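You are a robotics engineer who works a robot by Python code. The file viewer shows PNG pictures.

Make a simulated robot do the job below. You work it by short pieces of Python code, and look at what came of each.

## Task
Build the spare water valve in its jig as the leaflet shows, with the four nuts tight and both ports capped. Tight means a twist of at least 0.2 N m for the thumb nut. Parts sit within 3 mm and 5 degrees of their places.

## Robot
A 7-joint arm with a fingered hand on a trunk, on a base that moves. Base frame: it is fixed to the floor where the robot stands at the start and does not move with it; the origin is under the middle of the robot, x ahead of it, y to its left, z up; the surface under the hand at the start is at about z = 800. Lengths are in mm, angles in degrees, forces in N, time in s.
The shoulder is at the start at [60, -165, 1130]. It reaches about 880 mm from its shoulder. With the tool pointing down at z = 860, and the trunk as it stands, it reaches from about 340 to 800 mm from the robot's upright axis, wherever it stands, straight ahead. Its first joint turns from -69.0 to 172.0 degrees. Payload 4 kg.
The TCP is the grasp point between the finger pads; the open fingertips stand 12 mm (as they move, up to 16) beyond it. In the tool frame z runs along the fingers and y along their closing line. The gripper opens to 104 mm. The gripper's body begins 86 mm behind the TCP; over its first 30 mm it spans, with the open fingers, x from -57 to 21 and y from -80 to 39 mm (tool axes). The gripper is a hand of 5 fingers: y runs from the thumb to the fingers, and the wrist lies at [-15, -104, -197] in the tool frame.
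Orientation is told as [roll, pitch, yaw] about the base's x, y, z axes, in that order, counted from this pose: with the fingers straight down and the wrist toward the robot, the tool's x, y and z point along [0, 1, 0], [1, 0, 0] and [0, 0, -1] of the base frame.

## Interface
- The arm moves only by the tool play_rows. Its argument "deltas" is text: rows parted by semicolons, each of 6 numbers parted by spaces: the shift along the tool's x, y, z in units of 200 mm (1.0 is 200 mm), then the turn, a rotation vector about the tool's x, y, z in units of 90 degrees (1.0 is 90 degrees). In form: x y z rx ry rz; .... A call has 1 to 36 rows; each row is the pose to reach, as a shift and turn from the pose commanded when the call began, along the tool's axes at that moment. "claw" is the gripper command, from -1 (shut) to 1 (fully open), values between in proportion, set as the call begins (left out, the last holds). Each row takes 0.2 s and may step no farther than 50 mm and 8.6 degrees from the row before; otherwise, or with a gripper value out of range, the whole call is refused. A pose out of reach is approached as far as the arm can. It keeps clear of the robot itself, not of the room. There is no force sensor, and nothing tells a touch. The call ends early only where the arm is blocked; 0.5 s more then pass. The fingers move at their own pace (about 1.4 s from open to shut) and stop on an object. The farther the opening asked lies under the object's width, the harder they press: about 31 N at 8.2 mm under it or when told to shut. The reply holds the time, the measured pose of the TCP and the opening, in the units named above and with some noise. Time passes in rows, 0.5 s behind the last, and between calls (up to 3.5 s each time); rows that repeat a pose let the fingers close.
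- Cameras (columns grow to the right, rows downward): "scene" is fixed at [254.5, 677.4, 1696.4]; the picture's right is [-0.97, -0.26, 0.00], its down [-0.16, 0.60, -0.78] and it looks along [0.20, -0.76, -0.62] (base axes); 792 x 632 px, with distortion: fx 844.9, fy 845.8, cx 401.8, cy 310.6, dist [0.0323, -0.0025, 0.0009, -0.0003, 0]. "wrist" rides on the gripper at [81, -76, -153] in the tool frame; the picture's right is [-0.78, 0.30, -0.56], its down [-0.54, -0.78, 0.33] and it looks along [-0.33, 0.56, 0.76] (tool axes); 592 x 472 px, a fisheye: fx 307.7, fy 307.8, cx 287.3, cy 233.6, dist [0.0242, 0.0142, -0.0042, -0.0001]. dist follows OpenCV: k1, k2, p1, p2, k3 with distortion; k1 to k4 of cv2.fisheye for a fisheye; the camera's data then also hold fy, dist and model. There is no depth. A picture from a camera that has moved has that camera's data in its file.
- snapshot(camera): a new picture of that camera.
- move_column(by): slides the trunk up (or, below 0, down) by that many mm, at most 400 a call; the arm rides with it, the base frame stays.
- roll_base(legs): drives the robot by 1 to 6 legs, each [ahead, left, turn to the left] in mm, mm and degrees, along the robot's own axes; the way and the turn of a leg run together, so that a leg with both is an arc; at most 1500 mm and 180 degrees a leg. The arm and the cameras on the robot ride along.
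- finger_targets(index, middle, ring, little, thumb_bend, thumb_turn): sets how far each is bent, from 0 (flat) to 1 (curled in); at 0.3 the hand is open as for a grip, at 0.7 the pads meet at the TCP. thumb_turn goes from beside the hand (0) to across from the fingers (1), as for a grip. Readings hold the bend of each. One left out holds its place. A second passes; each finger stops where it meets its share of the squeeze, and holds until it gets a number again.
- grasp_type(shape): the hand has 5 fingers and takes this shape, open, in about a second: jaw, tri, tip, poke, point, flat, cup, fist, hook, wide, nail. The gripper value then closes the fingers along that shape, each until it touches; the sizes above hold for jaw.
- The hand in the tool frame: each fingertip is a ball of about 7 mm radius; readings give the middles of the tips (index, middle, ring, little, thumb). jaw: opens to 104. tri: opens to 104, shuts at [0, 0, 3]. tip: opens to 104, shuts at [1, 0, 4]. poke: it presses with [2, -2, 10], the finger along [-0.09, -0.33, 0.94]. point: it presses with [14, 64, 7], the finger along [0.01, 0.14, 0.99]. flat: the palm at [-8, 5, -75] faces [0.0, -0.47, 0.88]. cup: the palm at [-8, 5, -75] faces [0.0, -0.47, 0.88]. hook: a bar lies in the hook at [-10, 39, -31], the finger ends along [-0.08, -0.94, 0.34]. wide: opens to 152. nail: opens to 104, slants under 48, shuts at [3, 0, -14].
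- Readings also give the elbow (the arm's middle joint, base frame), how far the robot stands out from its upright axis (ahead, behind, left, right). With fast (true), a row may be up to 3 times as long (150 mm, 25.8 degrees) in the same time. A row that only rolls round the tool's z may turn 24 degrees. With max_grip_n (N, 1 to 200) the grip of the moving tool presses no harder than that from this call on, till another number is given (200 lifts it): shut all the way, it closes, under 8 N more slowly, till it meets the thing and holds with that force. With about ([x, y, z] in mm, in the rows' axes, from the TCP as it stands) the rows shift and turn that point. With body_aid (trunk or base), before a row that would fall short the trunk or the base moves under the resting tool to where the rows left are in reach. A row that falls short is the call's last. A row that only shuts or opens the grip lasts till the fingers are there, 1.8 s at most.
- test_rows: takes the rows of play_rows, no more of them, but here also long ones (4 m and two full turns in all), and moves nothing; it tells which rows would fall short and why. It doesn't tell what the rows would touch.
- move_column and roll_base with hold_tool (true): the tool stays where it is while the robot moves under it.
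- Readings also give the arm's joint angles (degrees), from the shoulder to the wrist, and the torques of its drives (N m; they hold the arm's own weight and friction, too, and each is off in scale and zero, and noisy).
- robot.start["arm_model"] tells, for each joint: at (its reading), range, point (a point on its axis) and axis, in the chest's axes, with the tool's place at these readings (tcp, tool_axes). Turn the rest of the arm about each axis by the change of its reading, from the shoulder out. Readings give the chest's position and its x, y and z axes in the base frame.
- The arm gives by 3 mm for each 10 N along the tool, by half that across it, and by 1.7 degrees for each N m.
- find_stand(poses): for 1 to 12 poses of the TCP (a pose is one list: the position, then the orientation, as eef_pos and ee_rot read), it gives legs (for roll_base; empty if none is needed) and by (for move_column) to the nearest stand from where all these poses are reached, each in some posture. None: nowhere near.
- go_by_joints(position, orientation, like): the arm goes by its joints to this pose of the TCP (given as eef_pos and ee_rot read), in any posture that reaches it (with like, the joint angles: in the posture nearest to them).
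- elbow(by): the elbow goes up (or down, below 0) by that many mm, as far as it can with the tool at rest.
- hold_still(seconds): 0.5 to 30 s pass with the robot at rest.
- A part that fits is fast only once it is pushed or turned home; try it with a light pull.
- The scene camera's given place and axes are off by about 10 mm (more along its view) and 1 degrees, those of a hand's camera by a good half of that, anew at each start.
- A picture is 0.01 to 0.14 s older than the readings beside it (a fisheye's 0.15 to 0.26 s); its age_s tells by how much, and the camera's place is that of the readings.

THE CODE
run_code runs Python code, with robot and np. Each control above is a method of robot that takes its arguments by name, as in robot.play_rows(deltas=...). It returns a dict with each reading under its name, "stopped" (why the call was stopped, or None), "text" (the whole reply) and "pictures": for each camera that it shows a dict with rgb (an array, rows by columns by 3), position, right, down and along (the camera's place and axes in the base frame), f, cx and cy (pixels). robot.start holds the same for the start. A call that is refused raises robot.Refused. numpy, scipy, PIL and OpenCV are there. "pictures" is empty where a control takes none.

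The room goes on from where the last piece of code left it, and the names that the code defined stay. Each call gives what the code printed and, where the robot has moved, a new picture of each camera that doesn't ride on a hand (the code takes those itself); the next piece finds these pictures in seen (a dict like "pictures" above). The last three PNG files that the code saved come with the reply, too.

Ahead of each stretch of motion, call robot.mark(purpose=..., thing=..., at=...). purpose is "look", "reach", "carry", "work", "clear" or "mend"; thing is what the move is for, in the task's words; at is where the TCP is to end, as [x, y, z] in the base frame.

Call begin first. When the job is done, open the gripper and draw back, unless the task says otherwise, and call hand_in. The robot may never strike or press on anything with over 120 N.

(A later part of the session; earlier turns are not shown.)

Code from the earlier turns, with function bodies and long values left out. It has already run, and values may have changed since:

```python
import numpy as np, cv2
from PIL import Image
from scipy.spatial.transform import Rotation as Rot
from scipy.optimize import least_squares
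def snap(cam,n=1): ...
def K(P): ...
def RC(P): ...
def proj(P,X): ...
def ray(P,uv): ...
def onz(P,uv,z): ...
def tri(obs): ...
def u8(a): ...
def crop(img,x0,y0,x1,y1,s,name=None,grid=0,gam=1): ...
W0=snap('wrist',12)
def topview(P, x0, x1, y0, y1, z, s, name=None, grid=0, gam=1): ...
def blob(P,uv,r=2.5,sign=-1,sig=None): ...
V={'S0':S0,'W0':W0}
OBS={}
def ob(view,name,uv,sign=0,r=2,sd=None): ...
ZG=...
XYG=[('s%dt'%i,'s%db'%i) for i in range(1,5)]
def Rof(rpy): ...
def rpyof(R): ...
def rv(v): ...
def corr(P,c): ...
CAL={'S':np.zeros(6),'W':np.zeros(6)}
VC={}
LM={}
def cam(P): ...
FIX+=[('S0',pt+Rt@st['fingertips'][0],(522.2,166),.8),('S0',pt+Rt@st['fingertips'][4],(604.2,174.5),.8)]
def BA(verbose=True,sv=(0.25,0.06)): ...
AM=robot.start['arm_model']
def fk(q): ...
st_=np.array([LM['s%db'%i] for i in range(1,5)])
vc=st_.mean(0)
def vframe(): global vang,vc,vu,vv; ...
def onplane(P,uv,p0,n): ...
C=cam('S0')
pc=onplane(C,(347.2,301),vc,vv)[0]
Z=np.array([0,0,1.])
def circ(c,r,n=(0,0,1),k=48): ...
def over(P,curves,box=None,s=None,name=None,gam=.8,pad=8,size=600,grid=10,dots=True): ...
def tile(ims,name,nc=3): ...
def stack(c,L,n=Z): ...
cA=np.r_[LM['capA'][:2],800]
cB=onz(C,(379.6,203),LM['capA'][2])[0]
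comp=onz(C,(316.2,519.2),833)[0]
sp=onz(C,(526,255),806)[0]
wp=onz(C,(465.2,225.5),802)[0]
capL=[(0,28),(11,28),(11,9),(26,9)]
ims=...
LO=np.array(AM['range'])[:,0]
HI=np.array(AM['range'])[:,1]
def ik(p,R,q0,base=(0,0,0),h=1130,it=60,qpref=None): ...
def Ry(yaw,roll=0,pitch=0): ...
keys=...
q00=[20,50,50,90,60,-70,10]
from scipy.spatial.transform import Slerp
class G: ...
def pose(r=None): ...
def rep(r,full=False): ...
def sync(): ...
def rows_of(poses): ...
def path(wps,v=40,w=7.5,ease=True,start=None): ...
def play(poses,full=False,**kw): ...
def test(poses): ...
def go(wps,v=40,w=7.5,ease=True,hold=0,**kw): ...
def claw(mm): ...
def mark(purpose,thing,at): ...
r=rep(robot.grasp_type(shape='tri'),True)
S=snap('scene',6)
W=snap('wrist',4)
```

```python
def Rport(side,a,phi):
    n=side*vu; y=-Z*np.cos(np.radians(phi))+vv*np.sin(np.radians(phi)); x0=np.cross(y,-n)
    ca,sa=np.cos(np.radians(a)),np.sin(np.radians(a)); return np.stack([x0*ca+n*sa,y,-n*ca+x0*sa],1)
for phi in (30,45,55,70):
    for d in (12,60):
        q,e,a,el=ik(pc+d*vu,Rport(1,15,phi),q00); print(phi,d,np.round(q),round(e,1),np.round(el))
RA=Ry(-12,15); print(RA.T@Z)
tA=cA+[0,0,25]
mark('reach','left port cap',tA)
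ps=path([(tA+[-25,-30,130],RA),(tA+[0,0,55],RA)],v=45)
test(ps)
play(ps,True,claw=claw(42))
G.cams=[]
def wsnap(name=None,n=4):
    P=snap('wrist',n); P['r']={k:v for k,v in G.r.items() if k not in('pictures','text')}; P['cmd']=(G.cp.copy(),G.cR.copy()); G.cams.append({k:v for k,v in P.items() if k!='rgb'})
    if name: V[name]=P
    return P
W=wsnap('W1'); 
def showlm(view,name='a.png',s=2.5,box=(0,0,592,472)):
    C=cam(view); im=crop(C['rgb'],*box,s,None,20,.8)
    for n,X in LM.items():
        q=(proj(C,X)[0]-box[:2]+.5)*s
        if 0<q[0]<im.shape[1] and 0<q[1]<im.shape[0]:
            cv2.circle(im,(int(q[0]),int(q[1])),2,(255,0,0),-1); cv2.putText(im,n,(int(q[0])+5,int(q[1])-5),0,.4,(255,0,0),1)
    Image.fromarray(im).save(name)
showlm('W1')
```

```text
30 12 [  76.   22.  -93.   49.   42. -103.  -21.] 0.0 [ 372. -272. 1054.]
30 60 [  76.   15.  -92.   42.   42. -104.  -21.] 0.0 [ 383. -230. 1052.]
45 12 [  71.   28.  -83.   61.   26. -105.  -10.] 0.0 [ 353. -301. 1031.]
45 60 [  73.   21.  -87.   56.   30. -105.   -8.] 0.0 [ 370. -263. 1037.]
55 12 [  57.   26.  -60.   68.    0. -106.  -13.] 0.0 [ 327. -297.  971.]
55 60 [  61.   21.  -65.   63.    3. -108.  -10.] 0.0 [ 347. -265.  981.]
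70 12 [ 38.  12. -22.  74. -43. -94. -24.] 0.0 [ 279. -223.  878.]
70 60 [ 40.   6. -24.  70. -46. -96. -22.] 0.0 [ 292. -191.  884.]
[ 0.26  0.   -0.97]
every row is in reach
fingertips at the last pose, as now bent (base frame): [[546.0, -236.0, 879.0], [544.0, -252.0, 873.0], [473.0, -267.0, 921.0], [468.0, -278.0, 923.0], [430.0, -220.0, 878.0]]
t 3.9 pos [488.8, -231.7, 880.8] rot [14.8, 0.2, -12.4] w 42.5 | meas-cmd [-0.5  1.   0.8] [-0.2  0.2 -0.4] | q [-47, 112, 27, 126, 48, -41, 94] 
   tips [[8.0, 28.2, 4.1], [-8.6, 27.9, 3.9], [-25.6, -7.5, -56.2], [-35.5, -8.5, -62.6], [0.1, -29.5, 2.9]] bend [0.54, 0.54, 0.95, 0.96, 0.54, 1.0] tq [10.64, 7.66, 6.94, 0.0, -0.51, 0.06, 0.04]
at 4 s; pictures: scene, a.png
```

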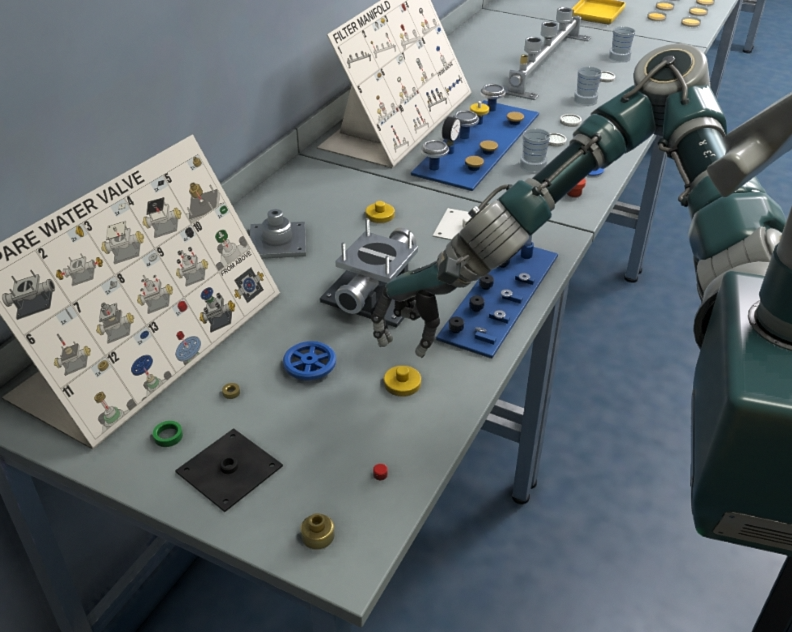

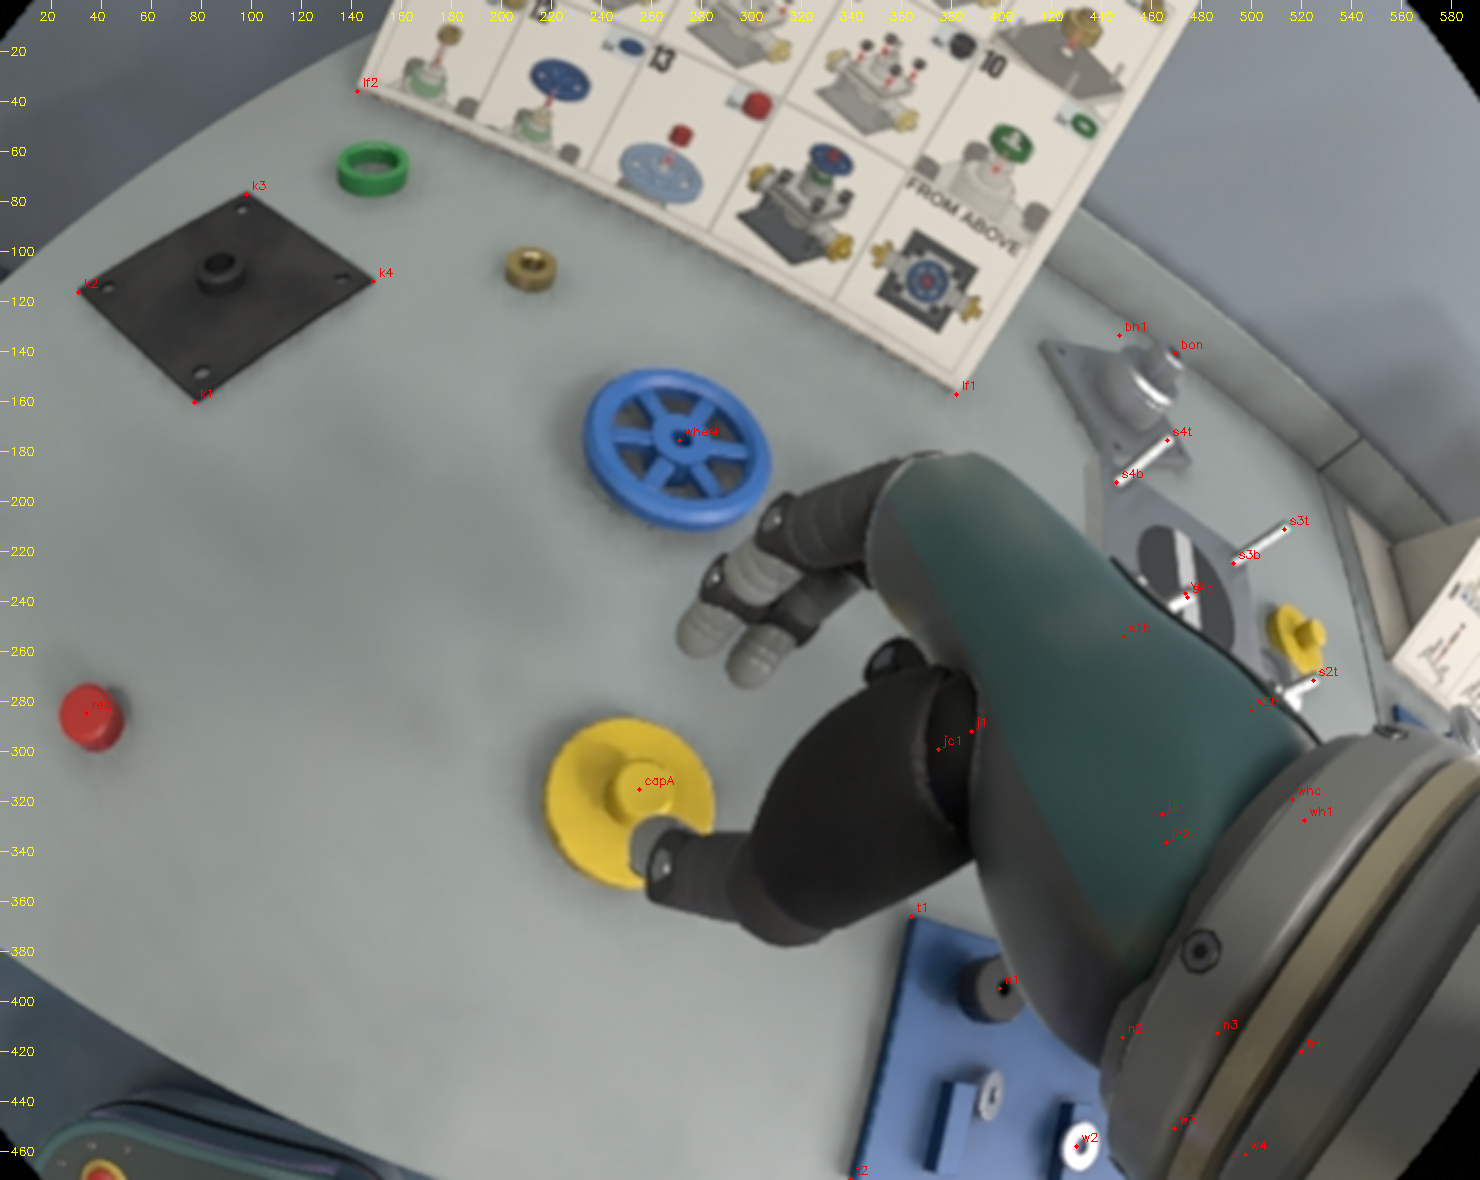

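```python
def sheet(view,names,name='a.png',h=10,s=10,nc=7,gam=.8):
    C=cam(view);ims=[]
    for n in names:
        u=proj(C,LM[n])[0]
        M=np.float32([[1/s,0,u[0]-h],[0,1/s,u[1]-h]])
        im=cv2.warpAffine(C['rgb'],M,(2*h*s,2*h*s),flags=cv2.INTER_CUBIC|cv2.WARP_INVERSE_MAP)
        im=u8(255*(np.clip(im,0,255)/255)**gam).copy()
        cv2.drawMarker(im,(h*s,h*s),(255,0,0),cv2.MARKER_CROSS,10,1); cv2.putText(im,n,(3,14),0,.5,(255,255,0),1); im[-1]=0; im[:,-1]=0
        ims.append(im)
    tile(ims,name,nc); G.sheet=(view,{n:proj(C,LM[n])[0] for n in names},names,h,s,nc)
def pick(d,sd=.35):
    view,U,names,h,s,nc=G.sheet
    for n,(x,y) in d.items():
        k=names.index(n); ob(view,n,U[n]+(np.array([x-k%nc*2*h*s,y-k//nc*2*h*s])-h*s)/s,sd=sd)
def auto(view,dark=(),bright=(),r=2.5,sd=.2):
    for L,sg in ((dark,-1),(bright,1)):
        for n in L: ob(view,n,proj(cam(view),LM[n])[0],sg,r,sd)
sheet('W1',['k1','k2','k3','k4','lf1','lf2','wheel','red','capA','t1','n1','w2','s4t','s4b','s3t','s3b','s2t','s1t','bon'],h=10)
crop(W['rgb'],210,230,330,370,8,'b.png',10,.8);
```

```text
at 4 s; pictures: a.png, b.png
```

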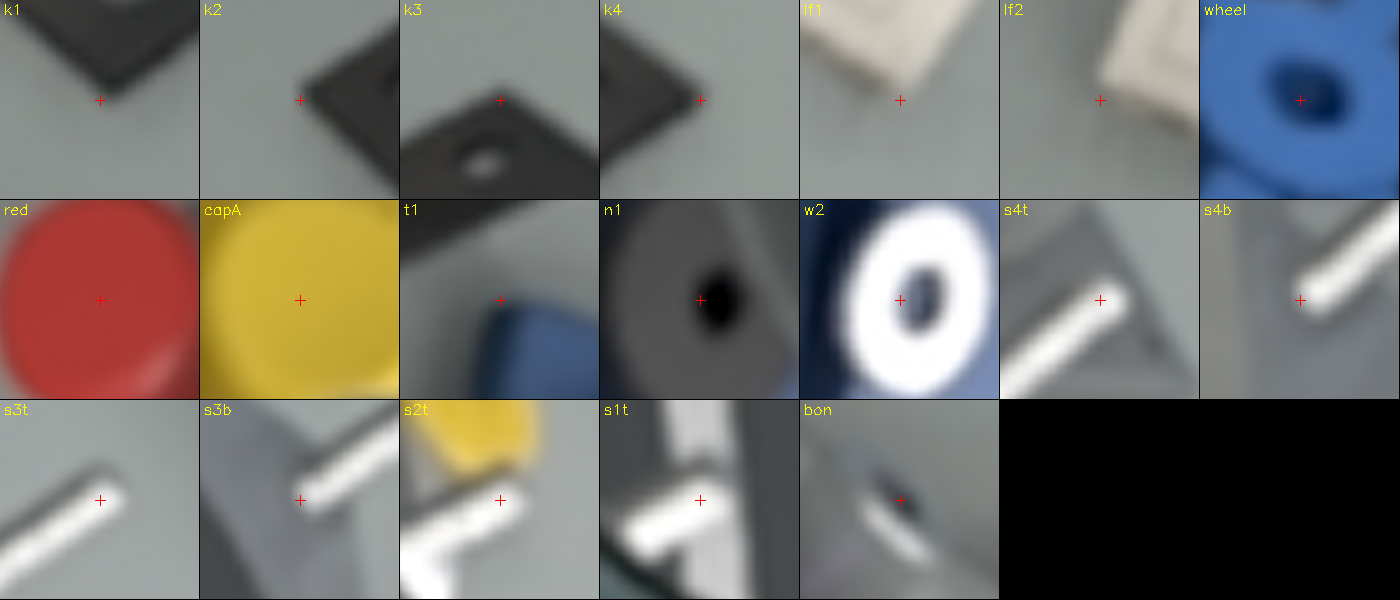

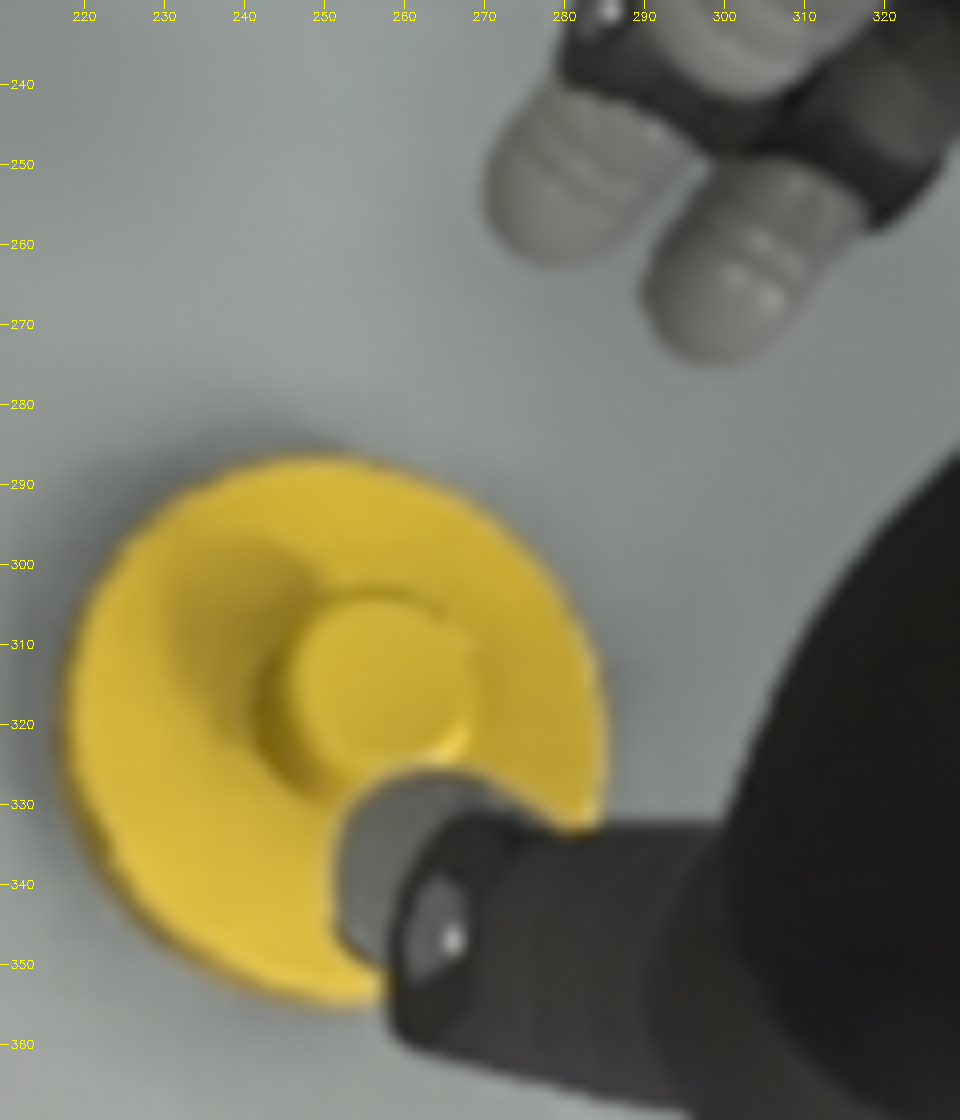

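```python
pick({'k1':(110,103),'k2':(298,91),'k3':(503,87),'k4':(705,96),'lf1':(906,97),'lf2':(1098,86),'wheel':(1308,94),'red':(99,296),'t1':(508,297),'n1':(719,301),'w2':(919,299),
 's4t':(1107,297),'s4b':(1315,291),'s3t':(104,494),'s3b':(311,494),'s2t':(505,496),'s1t':(706,494),'bon':(897,495)})
ob('W1','capA',(257.2,315),sd=.3)
def mount():
    ps=[];Rs=[]
    for c in G.cams:
        p,R=pose(c['r']); ps.append(R.T@(c['position']-p)); Rs.append(R.T@RC(c))
    n=len(ps); pm=(np.sum(ps,0)/.7**2+np.array([81,-76,-153])/.29**2)/(n/.7**2+1/.29**2)
    G.Mp=pm; G.MR=Rot.from_matrix(Rs).mean().as_matrix(); return np.array(ps)
W0['r']=robot.start; G.cams.insert(0,{k:v for k,v in W0.items() if k!='rgb'})
print(mount(),G.Mp,G.MR.T)
def tool(P):
    if isinstance(P,str): P=V[P]
    R=RC(P)@G.MR.T; return P['position']-R@G.Mp,R
print(tool('W1')[0],rpyof(tool('W1')[1]),tool('W0')[0],rpyof(tool('W0')[1]))
TIPS=[('W1',0,(280.2,252.8)),('W1',1,(299.8,265.2)),('W1',4,(263.5,338))]
FIX0=list(FIX)
def mkfix():
    FIX[:]=FIX0
    for v,i,uv in TIPS:
        p,R=tool(v); FIX.append((v,p+R@V[v]['r']['fingertips'][i],np.array(uv),1.0))
mkfix(); BA(); vframe()
```

```text
[[  81.74  -75.83 -153.25]
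 [  80.7   -75.89 -153.41]] [  81.06  -75.96 -153.08] [[-0.78  0.3  -0.56]
 [-0.53 -0.78  0.33]
 [-0.34  0.55  0.76]]
[ 489.04 -231.87  881.04] [ 14.91   0.13 -12.41] [ 303.84 -424.22 1098.83] [ 0.09 -0.03 -0.01]
S [ 4.66 -4.7  -5.74 -0.44  0.19 -0.49] [4.22 2.79 2.29 0.13 0.19 0.09] 
W [ 3.44 -2.05 -2.15  0.25  0.37  0.46] [0.58 0.74 1.22 0.14 0.1  0.14] cost 44.8975844447734 dof 117
fix S0 [-0.78 -0.52]
fix S0 [-0.16 -0.52]
fix W1 [0.19 0.01]
fix W1 [-0.27  0.19]
fix W1 [-0.58  0.43]
S0 rms 0.22  []
W0 rms 0.20 [ 0.07 -0.1  -0.02  0.04 -0.    0.01] []
W1 rms 0.15 [-0.05  0.09  0.02 -0.04  0.01 -0.01] []
bon [813.6, -537.6, 864.8]; capA [488.5, -231.3, 826.4]; j1 [539.4, -368.9, 813.0]; j2 [515.2, -486.8, 813.0]; jc1 [531.0, -355.4, 807.5]; jc2 [503.0, -494.1, 807.6]; k1 [603.2, -28.7, 802.3]; k2 [648.5, 65.2, 802.4]; k3 [741.6, 20.5, 802.4]; k4 [697.1, -72.9, 802.4]; lf1 [750.0, -387.0, 804.3]; lf2 [869.7, 14.0, 803.2]; n1 [434.3, -366.9, 829.3]; n2 [413.2, -430.7, 829.3]; n3 [409.2, -495.0, 829.3]; n4 [392.4, -568.3, 829.3]; red [470.4, -49.8, 812.3]; s1b [557.6, -392.5, 881.9]; s1t [557.6, -392.5, 913.8]; s2b [541.0, -472.5, 881.9]; s2t [541.0, -472.5, 913.8]; s3b [620.7, -489.5, 881.9]; s3t [620.8, -489.5, 913.9]; s4b [637.9, -409.6, 881.9]; s4t [637.9, -409.6, 913.9]; t1 [462.1, -342.6, 806.8]; t2 [365.8, -323.2, 806.9]; vc [589.9, -440.2, 881.9]; w2 [370.7, -415.2, 820.2]; w3 [369.5, -474.9, 820.2]; w4 [347.6, -529.7, 820.2]; wh1 [526.8, -646.1, 802.6]; whc [539.4, -636.2, 802.4]; wheel [637.5, -228.6, 818.0]
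sd [1.09 1.02 1.57]
vc [ 589.3  -441.01  881.9 ] ang -11.96955164833352 81.81867688405842 81.68815179347486
at 4 s; pictures: none, as the robot has not moved
```

```python
G.op=np.zeros(3);G.oR=np.eye(3)
def true(upd=False,pr=True):
    P=robot.snapshot(camera='wrist')['pictures']['wrist']; P['r']={k:v for k,v in G.r.items() if k not in('pictures','text')}
    if not G.cams or G.cams[-1]['r']['time_s']!=P['r']['time_s']: G.cams.append({k:v for k,v in P.items() if k!='rgb'})
    p,R=tool(P); dp=p-G.cp; dR=R@G.cR.T
    if pr: print('  true',np.round(p,2),np.round(rpyof(R),2),'defl',np.round(dp-G.op,2),np.round(np.degrees(Rot.from_matrix(dR@G.oR.T).as_rotvec()),2))
    if upd: G.op,G.oR=dp,dR
    return p,R
def aim(p,R): return np.array(p,float)-G.op,G.oR.T@R
def here(): return G.cp+G.op,G.oR@G.cR
def to(wps,**kw):
    out=[];R=here()[1]
    for p,Rr in wps:
        R=R if Rr is None else Rr; out.append(aim(p,R))
    return go(out,**kw)
def grip(mm=None,n=1,full=True,**kw):
    return play([(G.cp,G.cR)]*n,full,claw=-1 if mm is None else claw(mm),**kw)
true(True)
gA=np.r_[LM['capA'][:2],821.8]-RA@[-.1,.3,3.6]
mark('reach','left port cap',gA)
to([(gA,RA)],v=25); true()
W=wsnap('W2')
C=cam('W2'); cA=np.r_[LM['capA'][:2],800.5]
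a=over(C,stack(cA,capL),size=700); S=snap('scene',4); b=over(cam(S),stack(cA,capL),size=700,pad=20)
tile([a,b],'a.png')
```

```text
true [ 489.04 -231.87  881.04] [ 14.91   0.13 -12.41] defl [-0.31  0.84  1.04] [-0.06  0.15 -0.41]
t 5.0 pos [487.0, -233.1, 826.5] rot [14.9, 0.1, -11.8] w 42.6 | meas-cmd [-1.4 -0.3  2.2] [-0.1  0.3 -0.2] | q [-56, 116, 26, 124, 33, -37, 107] 
  true [ 486.57 -232.07  826.52] [ 14.86  -0.06 -11.76] defl [-1.51 -0.06  1.22] [-0.15 -0.03  0.24]
at 5 s; pictures: scene, a.png
```

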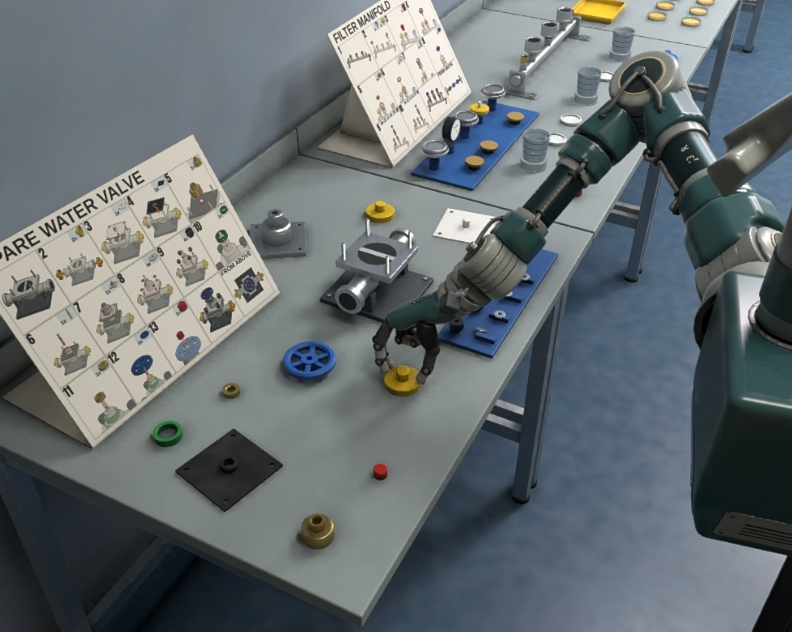

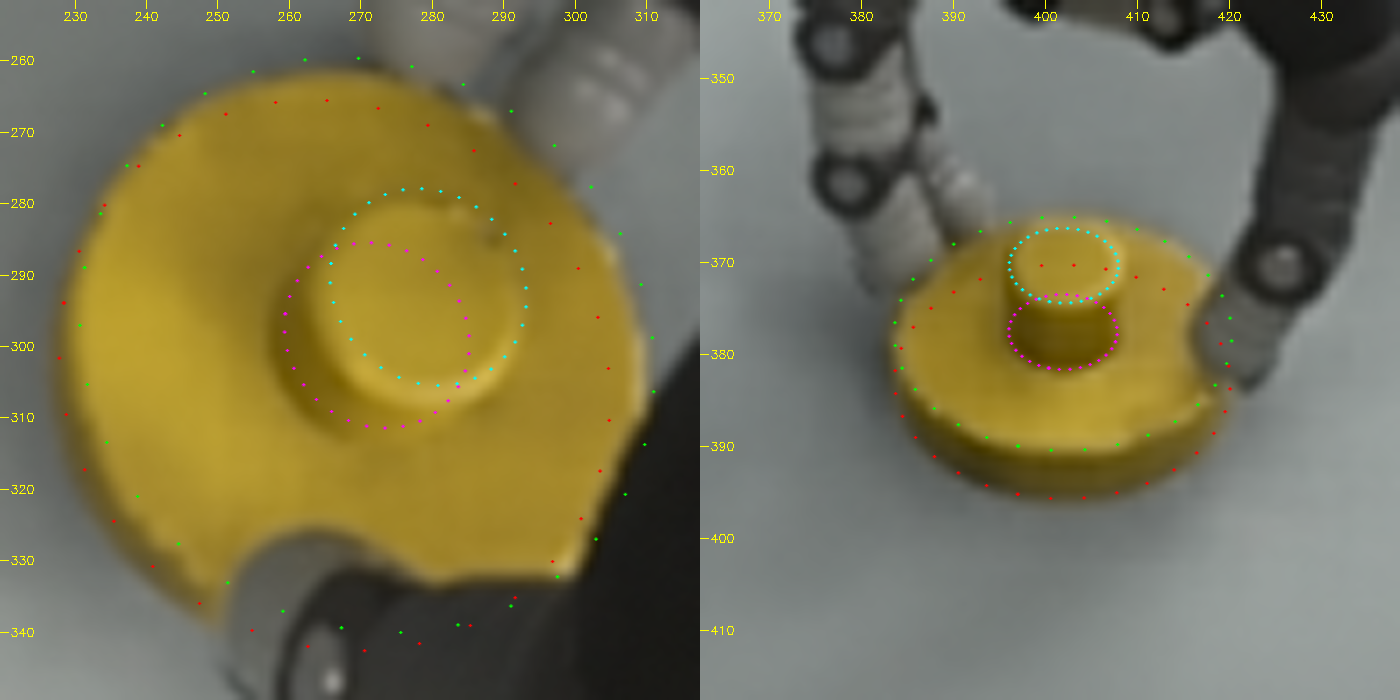

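```python
r=robot.snapshot(camera='wrist'); print(r['text'],r['taken'].keys() if hasattr(r['taken'],'keys') else r['taken'])
true()
W2b=snap('wrist',4); print(W2b['position']-V['W2']['position'], np.abs(W2b['rgb']-V['W2']['rgb']).mean())
W=wsnap('W2')
sheet('W2',['k1','k2','k3','k4','lf1','lf2','wheel','red','capA','t1','s4t','s4b','s3t','s3b'],h=10)
over(cam('W2'),stack(cA,capL),size=700,name='b.png');
```

```text
taken 
  true [ 486.57 -232.07  826.52] [ 14.86  -0.06 -11.76] defl [-1.51 -0.06  1.22] [-0.15 -0.03  0.24]
[0. 0. 0.] 4.2829723
at 5 s; pictures: a.png, b.png
```

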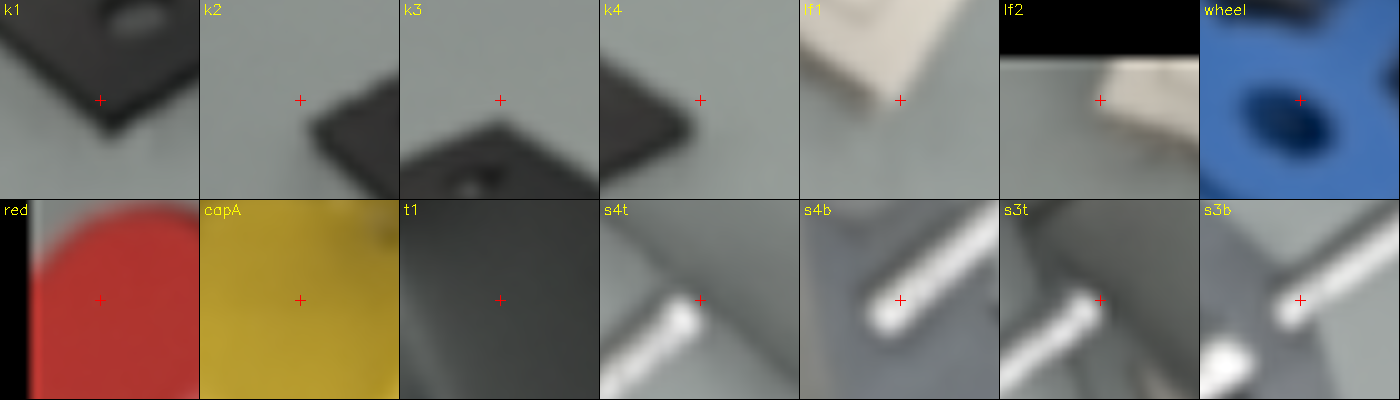

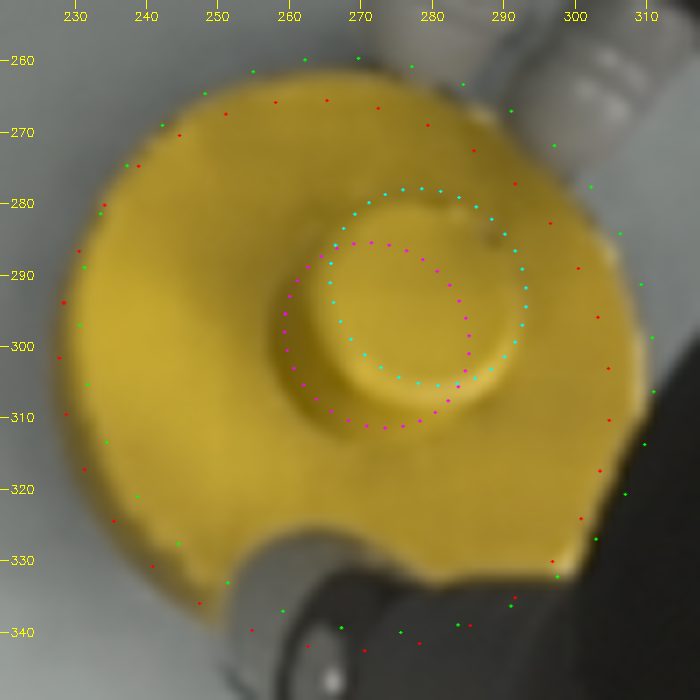

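```python
pick({'k1':(111,140),'k2':(305,127),'k3':(501,120),'k4':(698,128),'lf1':(889,120),'lf2':(1094,117),'wheel':(1288,123),'s4t':(680,311),'s4b':(886,314),'s3t':(1081,307),'s3b':(1287,309)})
ob('W2','capA',(278,293.7),sd=.3)
BA(True,sv=(.6,.2)); vframe()
def toolv(v):
    # pose of the tool from the landmark-corrected view
    C=cam(v); c=CAL['W']; R=RC(C)@rv(c[3:]).T; pos=C['position']-R@c[:3]; R=R@G.MR.T; return pos-R@G.Mp,R
for v in ('W0','W1','W2'):
    p,R=toolv(v); print(v,p,rpyof(R),'read',V[v]['r']['eef_pos'],V[v]['r']['ee_rot'],'cmd',V[v]['cmd'][0] if v!='W0' else '',rpyof(V[v]['cmd'][1]) if v!='W0' else '')
    r=V[v]['r']; t,Rr,_,_=fk(r['joint angles']); A=np.array(r['chest axes']).T; print('   fk',A@t+r['chest position'],rpyof(A@Rr),r['chest position'])
```

```text
S [ 4.13 -4.13 -8.21 -0.44  0.2  -0.61] [4.68 2.83 2.84 0.13 0.21 0.11] 
W [ 3.88 -2.69 -2.14  0.15  0.32  0.37] [0.66 0.86 1.29 0.19 0.15 0.19] cost 65.80564536963395 dof 141
fix S0 [-0.5  -0.38]
fix S0 [-0.07 -0.22]
fix W1 [ 0.4  -0.27]
fix W1 [-0.01 -0.02]
fix W1 [-0.55  0.53]
S0 rms 0.24  []
W0 rms 0.21 [ 0.31 -0.13 -0.04  0.02  0.01 -0.01] []
W1 rms 0.14 [-0.64  0.43  0.84 -0.09  0.05 -0.02] []
W2 rms 0.27 [ 0.42 -0.35 -0.85  0.1  -0.01  0.09] []
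bon [815.2, -538.6, 862.9]; capA [488.7, -231.5, 824.8]; j1 [539.8, -369.5, 811.6]; j2 [515.8, -487.8, 811.6]; jc1 [531.4, -356.0, 806.1]; jc2 [503.5, -495.2, 806.2]; k1 [603.4, -28.8, 800.1]; k2 [649.0, 65.7, 800.2]; k3 [742.5, 21.0, 800.2]; k4 [697.6, -72.8, 800.2]; lf1 [751.4, -388.1, 801.6]; lf2 [870.6, 14.7, 801.0]; n1 [434.5, -367.5, 828.2]; n2 [413.4, -431.6, 828.2]; n3 [409.5, -496.2, 828.2]; n4 [392.7, -569.8, 828.2]; red [470.4, -49.6, 810.8]; s1b [558.3, -393.1, 880.6]; s1t [558.3, -393.1, 912.6]; s2b [541.8, -473.4, 880.7]; s2t [541.8, -473.4, 912.7]; s3b [621.8, -490.2, 880.7]; s3t [621.8, -490.2, 912.7]; s4b [638.7, -410.0, 880.7]; s4t [638.7, -410.0, 912.7]; t1 [462.3, -343.2, 805.7]; t2 [365.7, -323.8, 805.7]; vc [590.7, -440.9, 880.6]; w2 [370.7, -416.1, 819.3]; w3 [369.6, -476.0, 819.2]; w4 [347.7, -531.0, 819.3]; wh1 [527.6, -647.8, 801.1]; whc [540.5, -638.5, 800.2]; wheel [638.1, -228.8, 816.2]
sd [1.24 1.19 1.73]
vc [ 590.16 -441.69  880.66] ang -11.811880637494498 81.93250554560078 81.98740380679848
W0 [ 304.08 -424.38 1099.11] [ 0.08 -0.05  0.01] read [303.9, -424.6, 1098.6] [0.2, -0.1, 0.0] cmd  
   fk [ 301.95 -420.3  1099.91] [-0.12 -0.03  0.04] [-0.3, -4.4, 1129.7]
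W1 [ 488.78 -231.81  879.9 ] [ 14.83   0.2  -12.44] read [488.8, -231.7, 880.8] [14.8, 0.2, -12.4] cmd [ 489.35 -232.71  880.  ] [ 15.   0. -12.]
   fk [ 487.89 -228.93  882.68] [ 14.63   0.12 -12.36] [1.4, -4.5, 1129.8]
W2 [ 486.77 -232.01  827.59] [ 14.95  -0.15 -11.8 ] read [487.0, -233.1, 826.5] [14.9, 0.1, -11.8] cmd [ 488.39 -232.85  824.26] [ 15.09  -0.13 -11.59]
   fk [ 486.55 -229.44  828.85] [ 14.71  -0.06 -11.77] [1.2, -4.4, 1130.1]
at 5 s; pictures: none, as the robot has not moved
```

```python
rep(robot.hold_still(seconds=0.5),True); true()
W=wsnap('W3')
sheet('W3',['k1','k2','k3','k4','lf1','lf2','wheel','red','capA','t1','s4t','s4b','s3t','s3b'],h=10)
cA=np.r_[LM['capA'][:2],799.5]
over(cam('W3'),stack(cA,capL),size=700,name='b.png');
```

```text
t 5.5 pos [487.4, -233.6, 826.3] rot [15.0, -0.2, -11.7] w 42.9 | meas-cmd [-1.  -0.8  2. ] [-0.1 -0.  -0.1] | q [-56, 115, 26, 124, 32, -37, 107] 
   tips [[8.0, 28.2, 4.1], [-8.6, 27.9, 3.9], [-25.6, -7.5, -56.2], [-35.5, -8.5, -62.6], [0.1, -29.5, 2.9]] bend [0.54, 0.54, 0.95, 0.96, 0.53, 1.0] tq [8.83, 6.08, 5.05, 1.16, -0.14, -0.03, -0.06]
  true [ 487.23 -232.23  825.95] [ 14.91  -0.33 -11.71] defl [-0.85 -0.22  0.65] [-0.15 -0.3   0.29]
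at 6 s; pictures: scene, a.png, b.png
```

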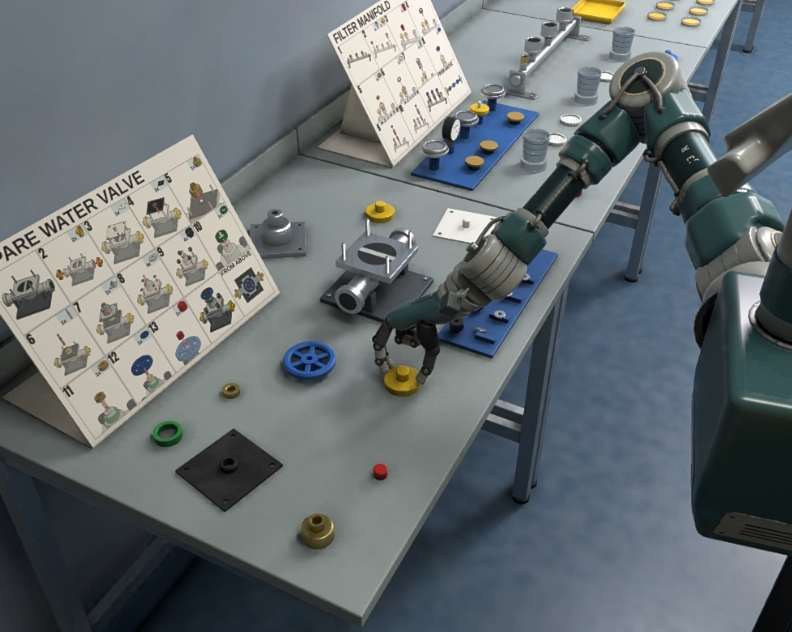

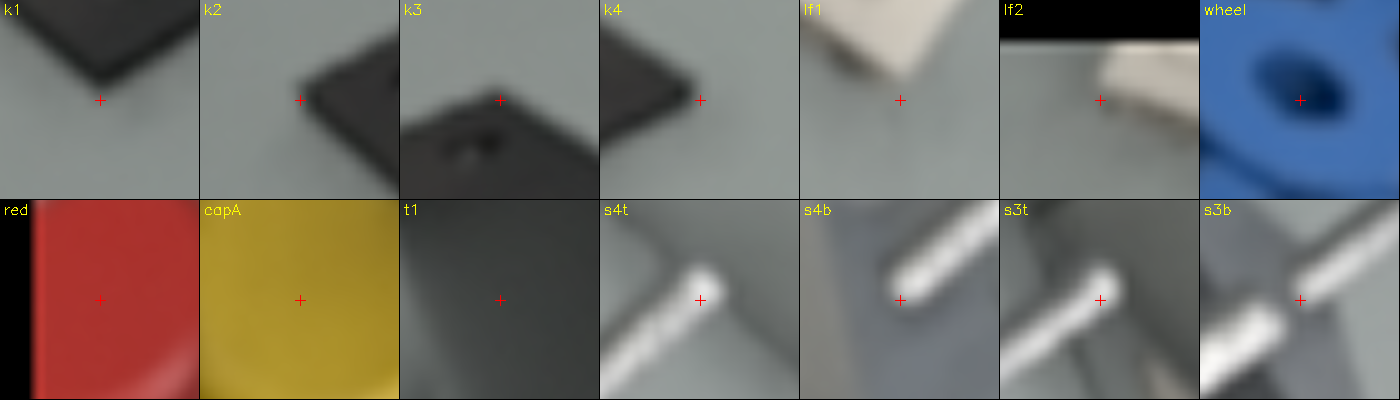

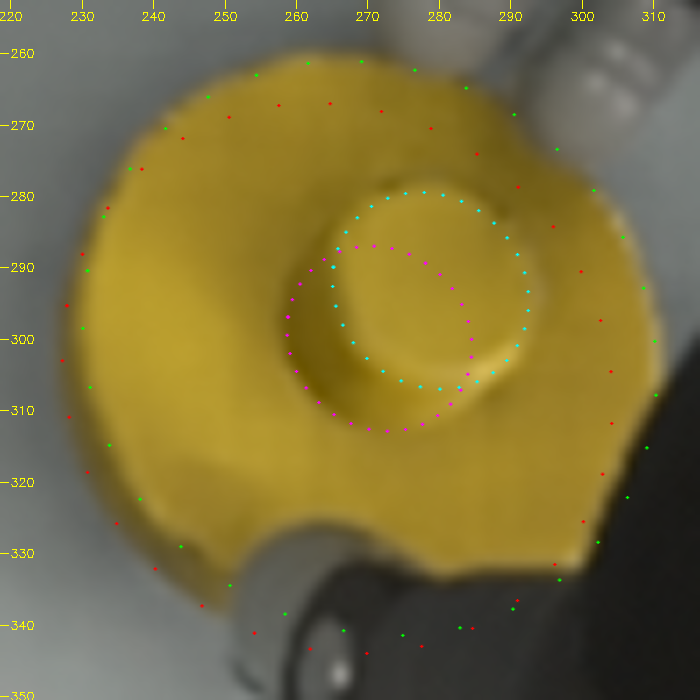

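```python
pick({'k1':(101,92),'k2':(298,93),'k3':(500,89),'k4':(699,91),'lf1':(902,85),'lf2':(1097,92),'wheel':(1301,87),'s4t':(703,282),'s4b':(907,286),'s3t':(1101,282),'s3b':(1306,286)})
ob('W3','capA',(279.8,291.6),sd=.3)
SV={'W1':(2,.4),'W2':(2,.4)}
import inspect
def BA(verbose=True,sv=(0.3,0.08),free=None):
    names=sorted({n for v,n in OBS}); names=[n for n in names if sum(1 for v,m in OBS if m==n)>=2]
    wv=[v for v in V if V[v]['model']=='fisheye' and any(a==v for a,b in OBS)]
    for n in names:
        if n not in LM: LM[n]=tri([(cam(v),OBS[(v,m)][0]) for v,m in OBS if m==n])[0]
    ix={n:i for i,n in enumerate(names)}
    by={v:[n for n in names if (v,n) in OBS] for v in V}
    UV={v:np.array([OBS[(v,n)][0] for n in by[v]]) for v in V};SD={v:np.array([OBS[(v,n)][1] for n in by[v]]) for v in V}
    x0=np.r_[CAL['S'],CAL['W'],np.concatenate([VC.get(v,np.zeros(6)) for v in wv]),np.concatenate([LM[n] for n in names])]
    def un(x): return x[:6],x[6:12],{v:x[12+6*i:18+6*i] for i,v in enumerate(wv)},x[12+6*len(wv):].reshape(-1,3)
    TP=[(v,tool(v)[0]+tool(v)[1]@V[v]['r']['fingertips'][i],np.array(uv)) for v,i,uv in TIPS]
    def f(x,det=False):
        s,w,vc,X=un(x);r=[s[:3]/[8,8,14],s[3:]/.8,w[:3]/4,w[3:]/.5];D={}
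        for v,Y,uv in TP:
            e=proj(corr(V[v],w),Y)[0]-uv; r.append(e/1.0)
            if det and verbose: print('tip',v,e)
        for v in V:
            fx=[q for q in FIX0 if q[0]==v]
            if not by[v] and not fx: continue
            C=corr(V[v],w if V[v]['model']=='fisheye' else s)
            if v in vc: C=corr(C,vc[v]); a=SV.get(v,sv); r+=[vc[v][:3]/a[0],vc[v][3:]/a[1]]
            if by[v]:
                e=proj(C,X[[ix[n] for n in by[v]]])-UV[v]; D[v]=e
                e=e/SD[v][:,None]; r.append((e/(1+(e/2)**2)**.25).ravel())
            for _,Y,uv,sd in fx: r.append((proj(C,Y)[0]-uv)/sd)
        for g in ZG:
            z=X[[ix[n] for n in g if n in ix],2]
            if len(z)>1: r.append((z-z.mean())/.2)
        for a,b in XYG:
            if a in ix and b in ix: r.append((X[ix[a],:2]-X[ix[b],:2])/.1)
        return D if det else np.concatenate(r)
    o=least_squares(f,x0,method='lm'); s,w,vc,X=un(o.x)
    CAL['S'],CAL['W']=s,w; VC.update(vc); LM.update({n:X[ix[n]] for n in names})
    sd=np.sqrt(np.diag(np.linalg.inv(o.jac.T@o.jac)))
    print('S',s,sd[:6],'\nW',w,sd[6:12],'cost %.0f'%(2*o.cost),'dof',len(o.fun)-len(x0))
    for v,e in f(o.x,True).items():
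        print(v,'rms %.2f'%np.sqrt((e**2).mean()),VC.get(v,''),[(n,np.round(q,1).tolist()) for n,q in zip(by[v],e) if np.linalg.norm(q)>1])
    if verbose: print('; '.join('%s %s'%(n,np.round(LM[n],1).tolist()) for n in names)); print('sd',sd[12+6*len(wv):].reshape(-1,3).mean(0))
mount(); BA(False); vframe(); print(LM['capA'],LM['k1'],LM['wh1'])
true(True)
gA=np.r_[LM['capA'][:2],LM['capA'][2]-4.6]-RA@[-.1,.3,3.6]; print(gA)
```

```text
S [ 3.93 -4.56 -6.94 -0.44  0.21 -0.5 ] [4.44 2.74 2.4  0.12 0.2  0.1 ] 
W [ 3.79 -1.95 -1.78  0.16  0.36  0.52] [0.5  0.73 1.24 0.16 0.1  0.16] cost 65 dof 165
S0 rms 0.27  [('k1', [1.1, -0.4])]
W0 rms 0.22 [ 0.09 -0.12 -0.01  0.07  0.02 -0.05] []
W1 rms 0.12 [-0.3   0.1   0.75  0.01  0.08 -0.08] []
W2 rms 0.23 [ 1.27 -1.66 -1.53  0.01 -0.06  0.03] []
W3 rms 0.14 [-0.01  0.06  0.04 -0.04  0.01  0.06] []
vc [ 589.86 -442.07  881.07] ang -11.964128088922115 82.0110134220579 81.82503501628334
[ 488.9  -232.02  825.21] [603.61 -29.76 800.72] [ 527.18 -647.79  801.4 ]
  true [ 487.23 -232.61  825.92] [ 14.95  -0.22 -11.72] defl [-0.85 -0.6   0.62] [-0.09 -0.21  0.28]
[ 488.43 -232.77  824.11]
at 6 s; pictures: none, as the robot has not moved
```

```python
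mark('reach','left port cap',gA)
to([(gA,RA)]); grip(None,n=2); true()
mark('carry','left port cap',pc+25*vu)
to([(gA+[0,0,12],RA),(gA+[5,0,45],RA)],v=20,hold=2,full=True); true(True)
W=wsnap(); S=snap('scene',6)
def T2W(pts,pR=None):
    p,R=pR or here(); return p+np.array(pts,float)@R.T
nA=RA.T@Z; kt=RA.T@(LM['capA']-gA)
p,R=here()
cur=stack(p+R@(kt-26*nA),capL,R@nA)
tile([over(cam(W),cur,size=700),over(cam(S),cur,size=700,pad=45,gam=.6)],'a.png')
crop(W['rgb'],220,150,420,400,4,'b.png',10,.6);
```

```text
t 6.2 pos [489.9, -232.9, 825.3] rot [14.9, -0.3, -11.7] w 42.4 | meas-cmd [0.3 0.1 2.9] [-0.3 -0.3  0.2] | q [-57, 115, 26, 123, 32, -37, 107] 
t 7.3 pos [489.4, -233.5, 823.2] rot [14.9, 0.0, -11.7] w 34.4 | meas-cmd [-0.2 -0.5  0.8] [-0.3 -0.   0.2] | q [-57, 115, 26, 123, 32, -36, 107] 
   tips [[7.4, 17.5, 3.6], [-8.5, 27.4, 4.2], [-25.6, -7.5, -56.2], [-35.5, -8.5, -62.6], [0.3, -28.4, 3.0]] bend [0.63, 0.54, 0.95, 0.96, 0.55, 1.0] tq [9.79, 5.94, 6.47, 0.88, -0.48, -0.08, -0.04]
  true [ 487.99 -232.24  822.9 ] [ 15.01   0.14 -11.73] defl [-0.44  0.53 -1.21] [0.04 0.14 0.27]
t 9.0 pos [493.5, -232.4, 867.2] rot [14.9, 0.1, -11.7] w 3.0 | meas-cmd [-1.1  0.6 -0.2] [-0.2  0.1  0.2] | q [-46, 117, 21, 125, 43, -36, 101] 
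   tips [[8.5, 3.2, 4.8], [-9.2, 11.7, 3.8], [-24.8, -7.7, -54.8], [-35.5, -8.5, -62.6], [-0.5, -10.3, 3.2]] bend [0.7, 0.66, 0.95, 0.96, 0.68, 1.0] tq [9.98, 7.26, 6.81, -0.28, -0.53, 0.05, -0.01]
  true [ 492.85 -232.31  867.62] [ 15.02   0.12 -11.64] defl [-0.58  0.46 -1.49] [0.05 0.11 0.36]
at 9 s; pictures: scene, a.png, b.png
```

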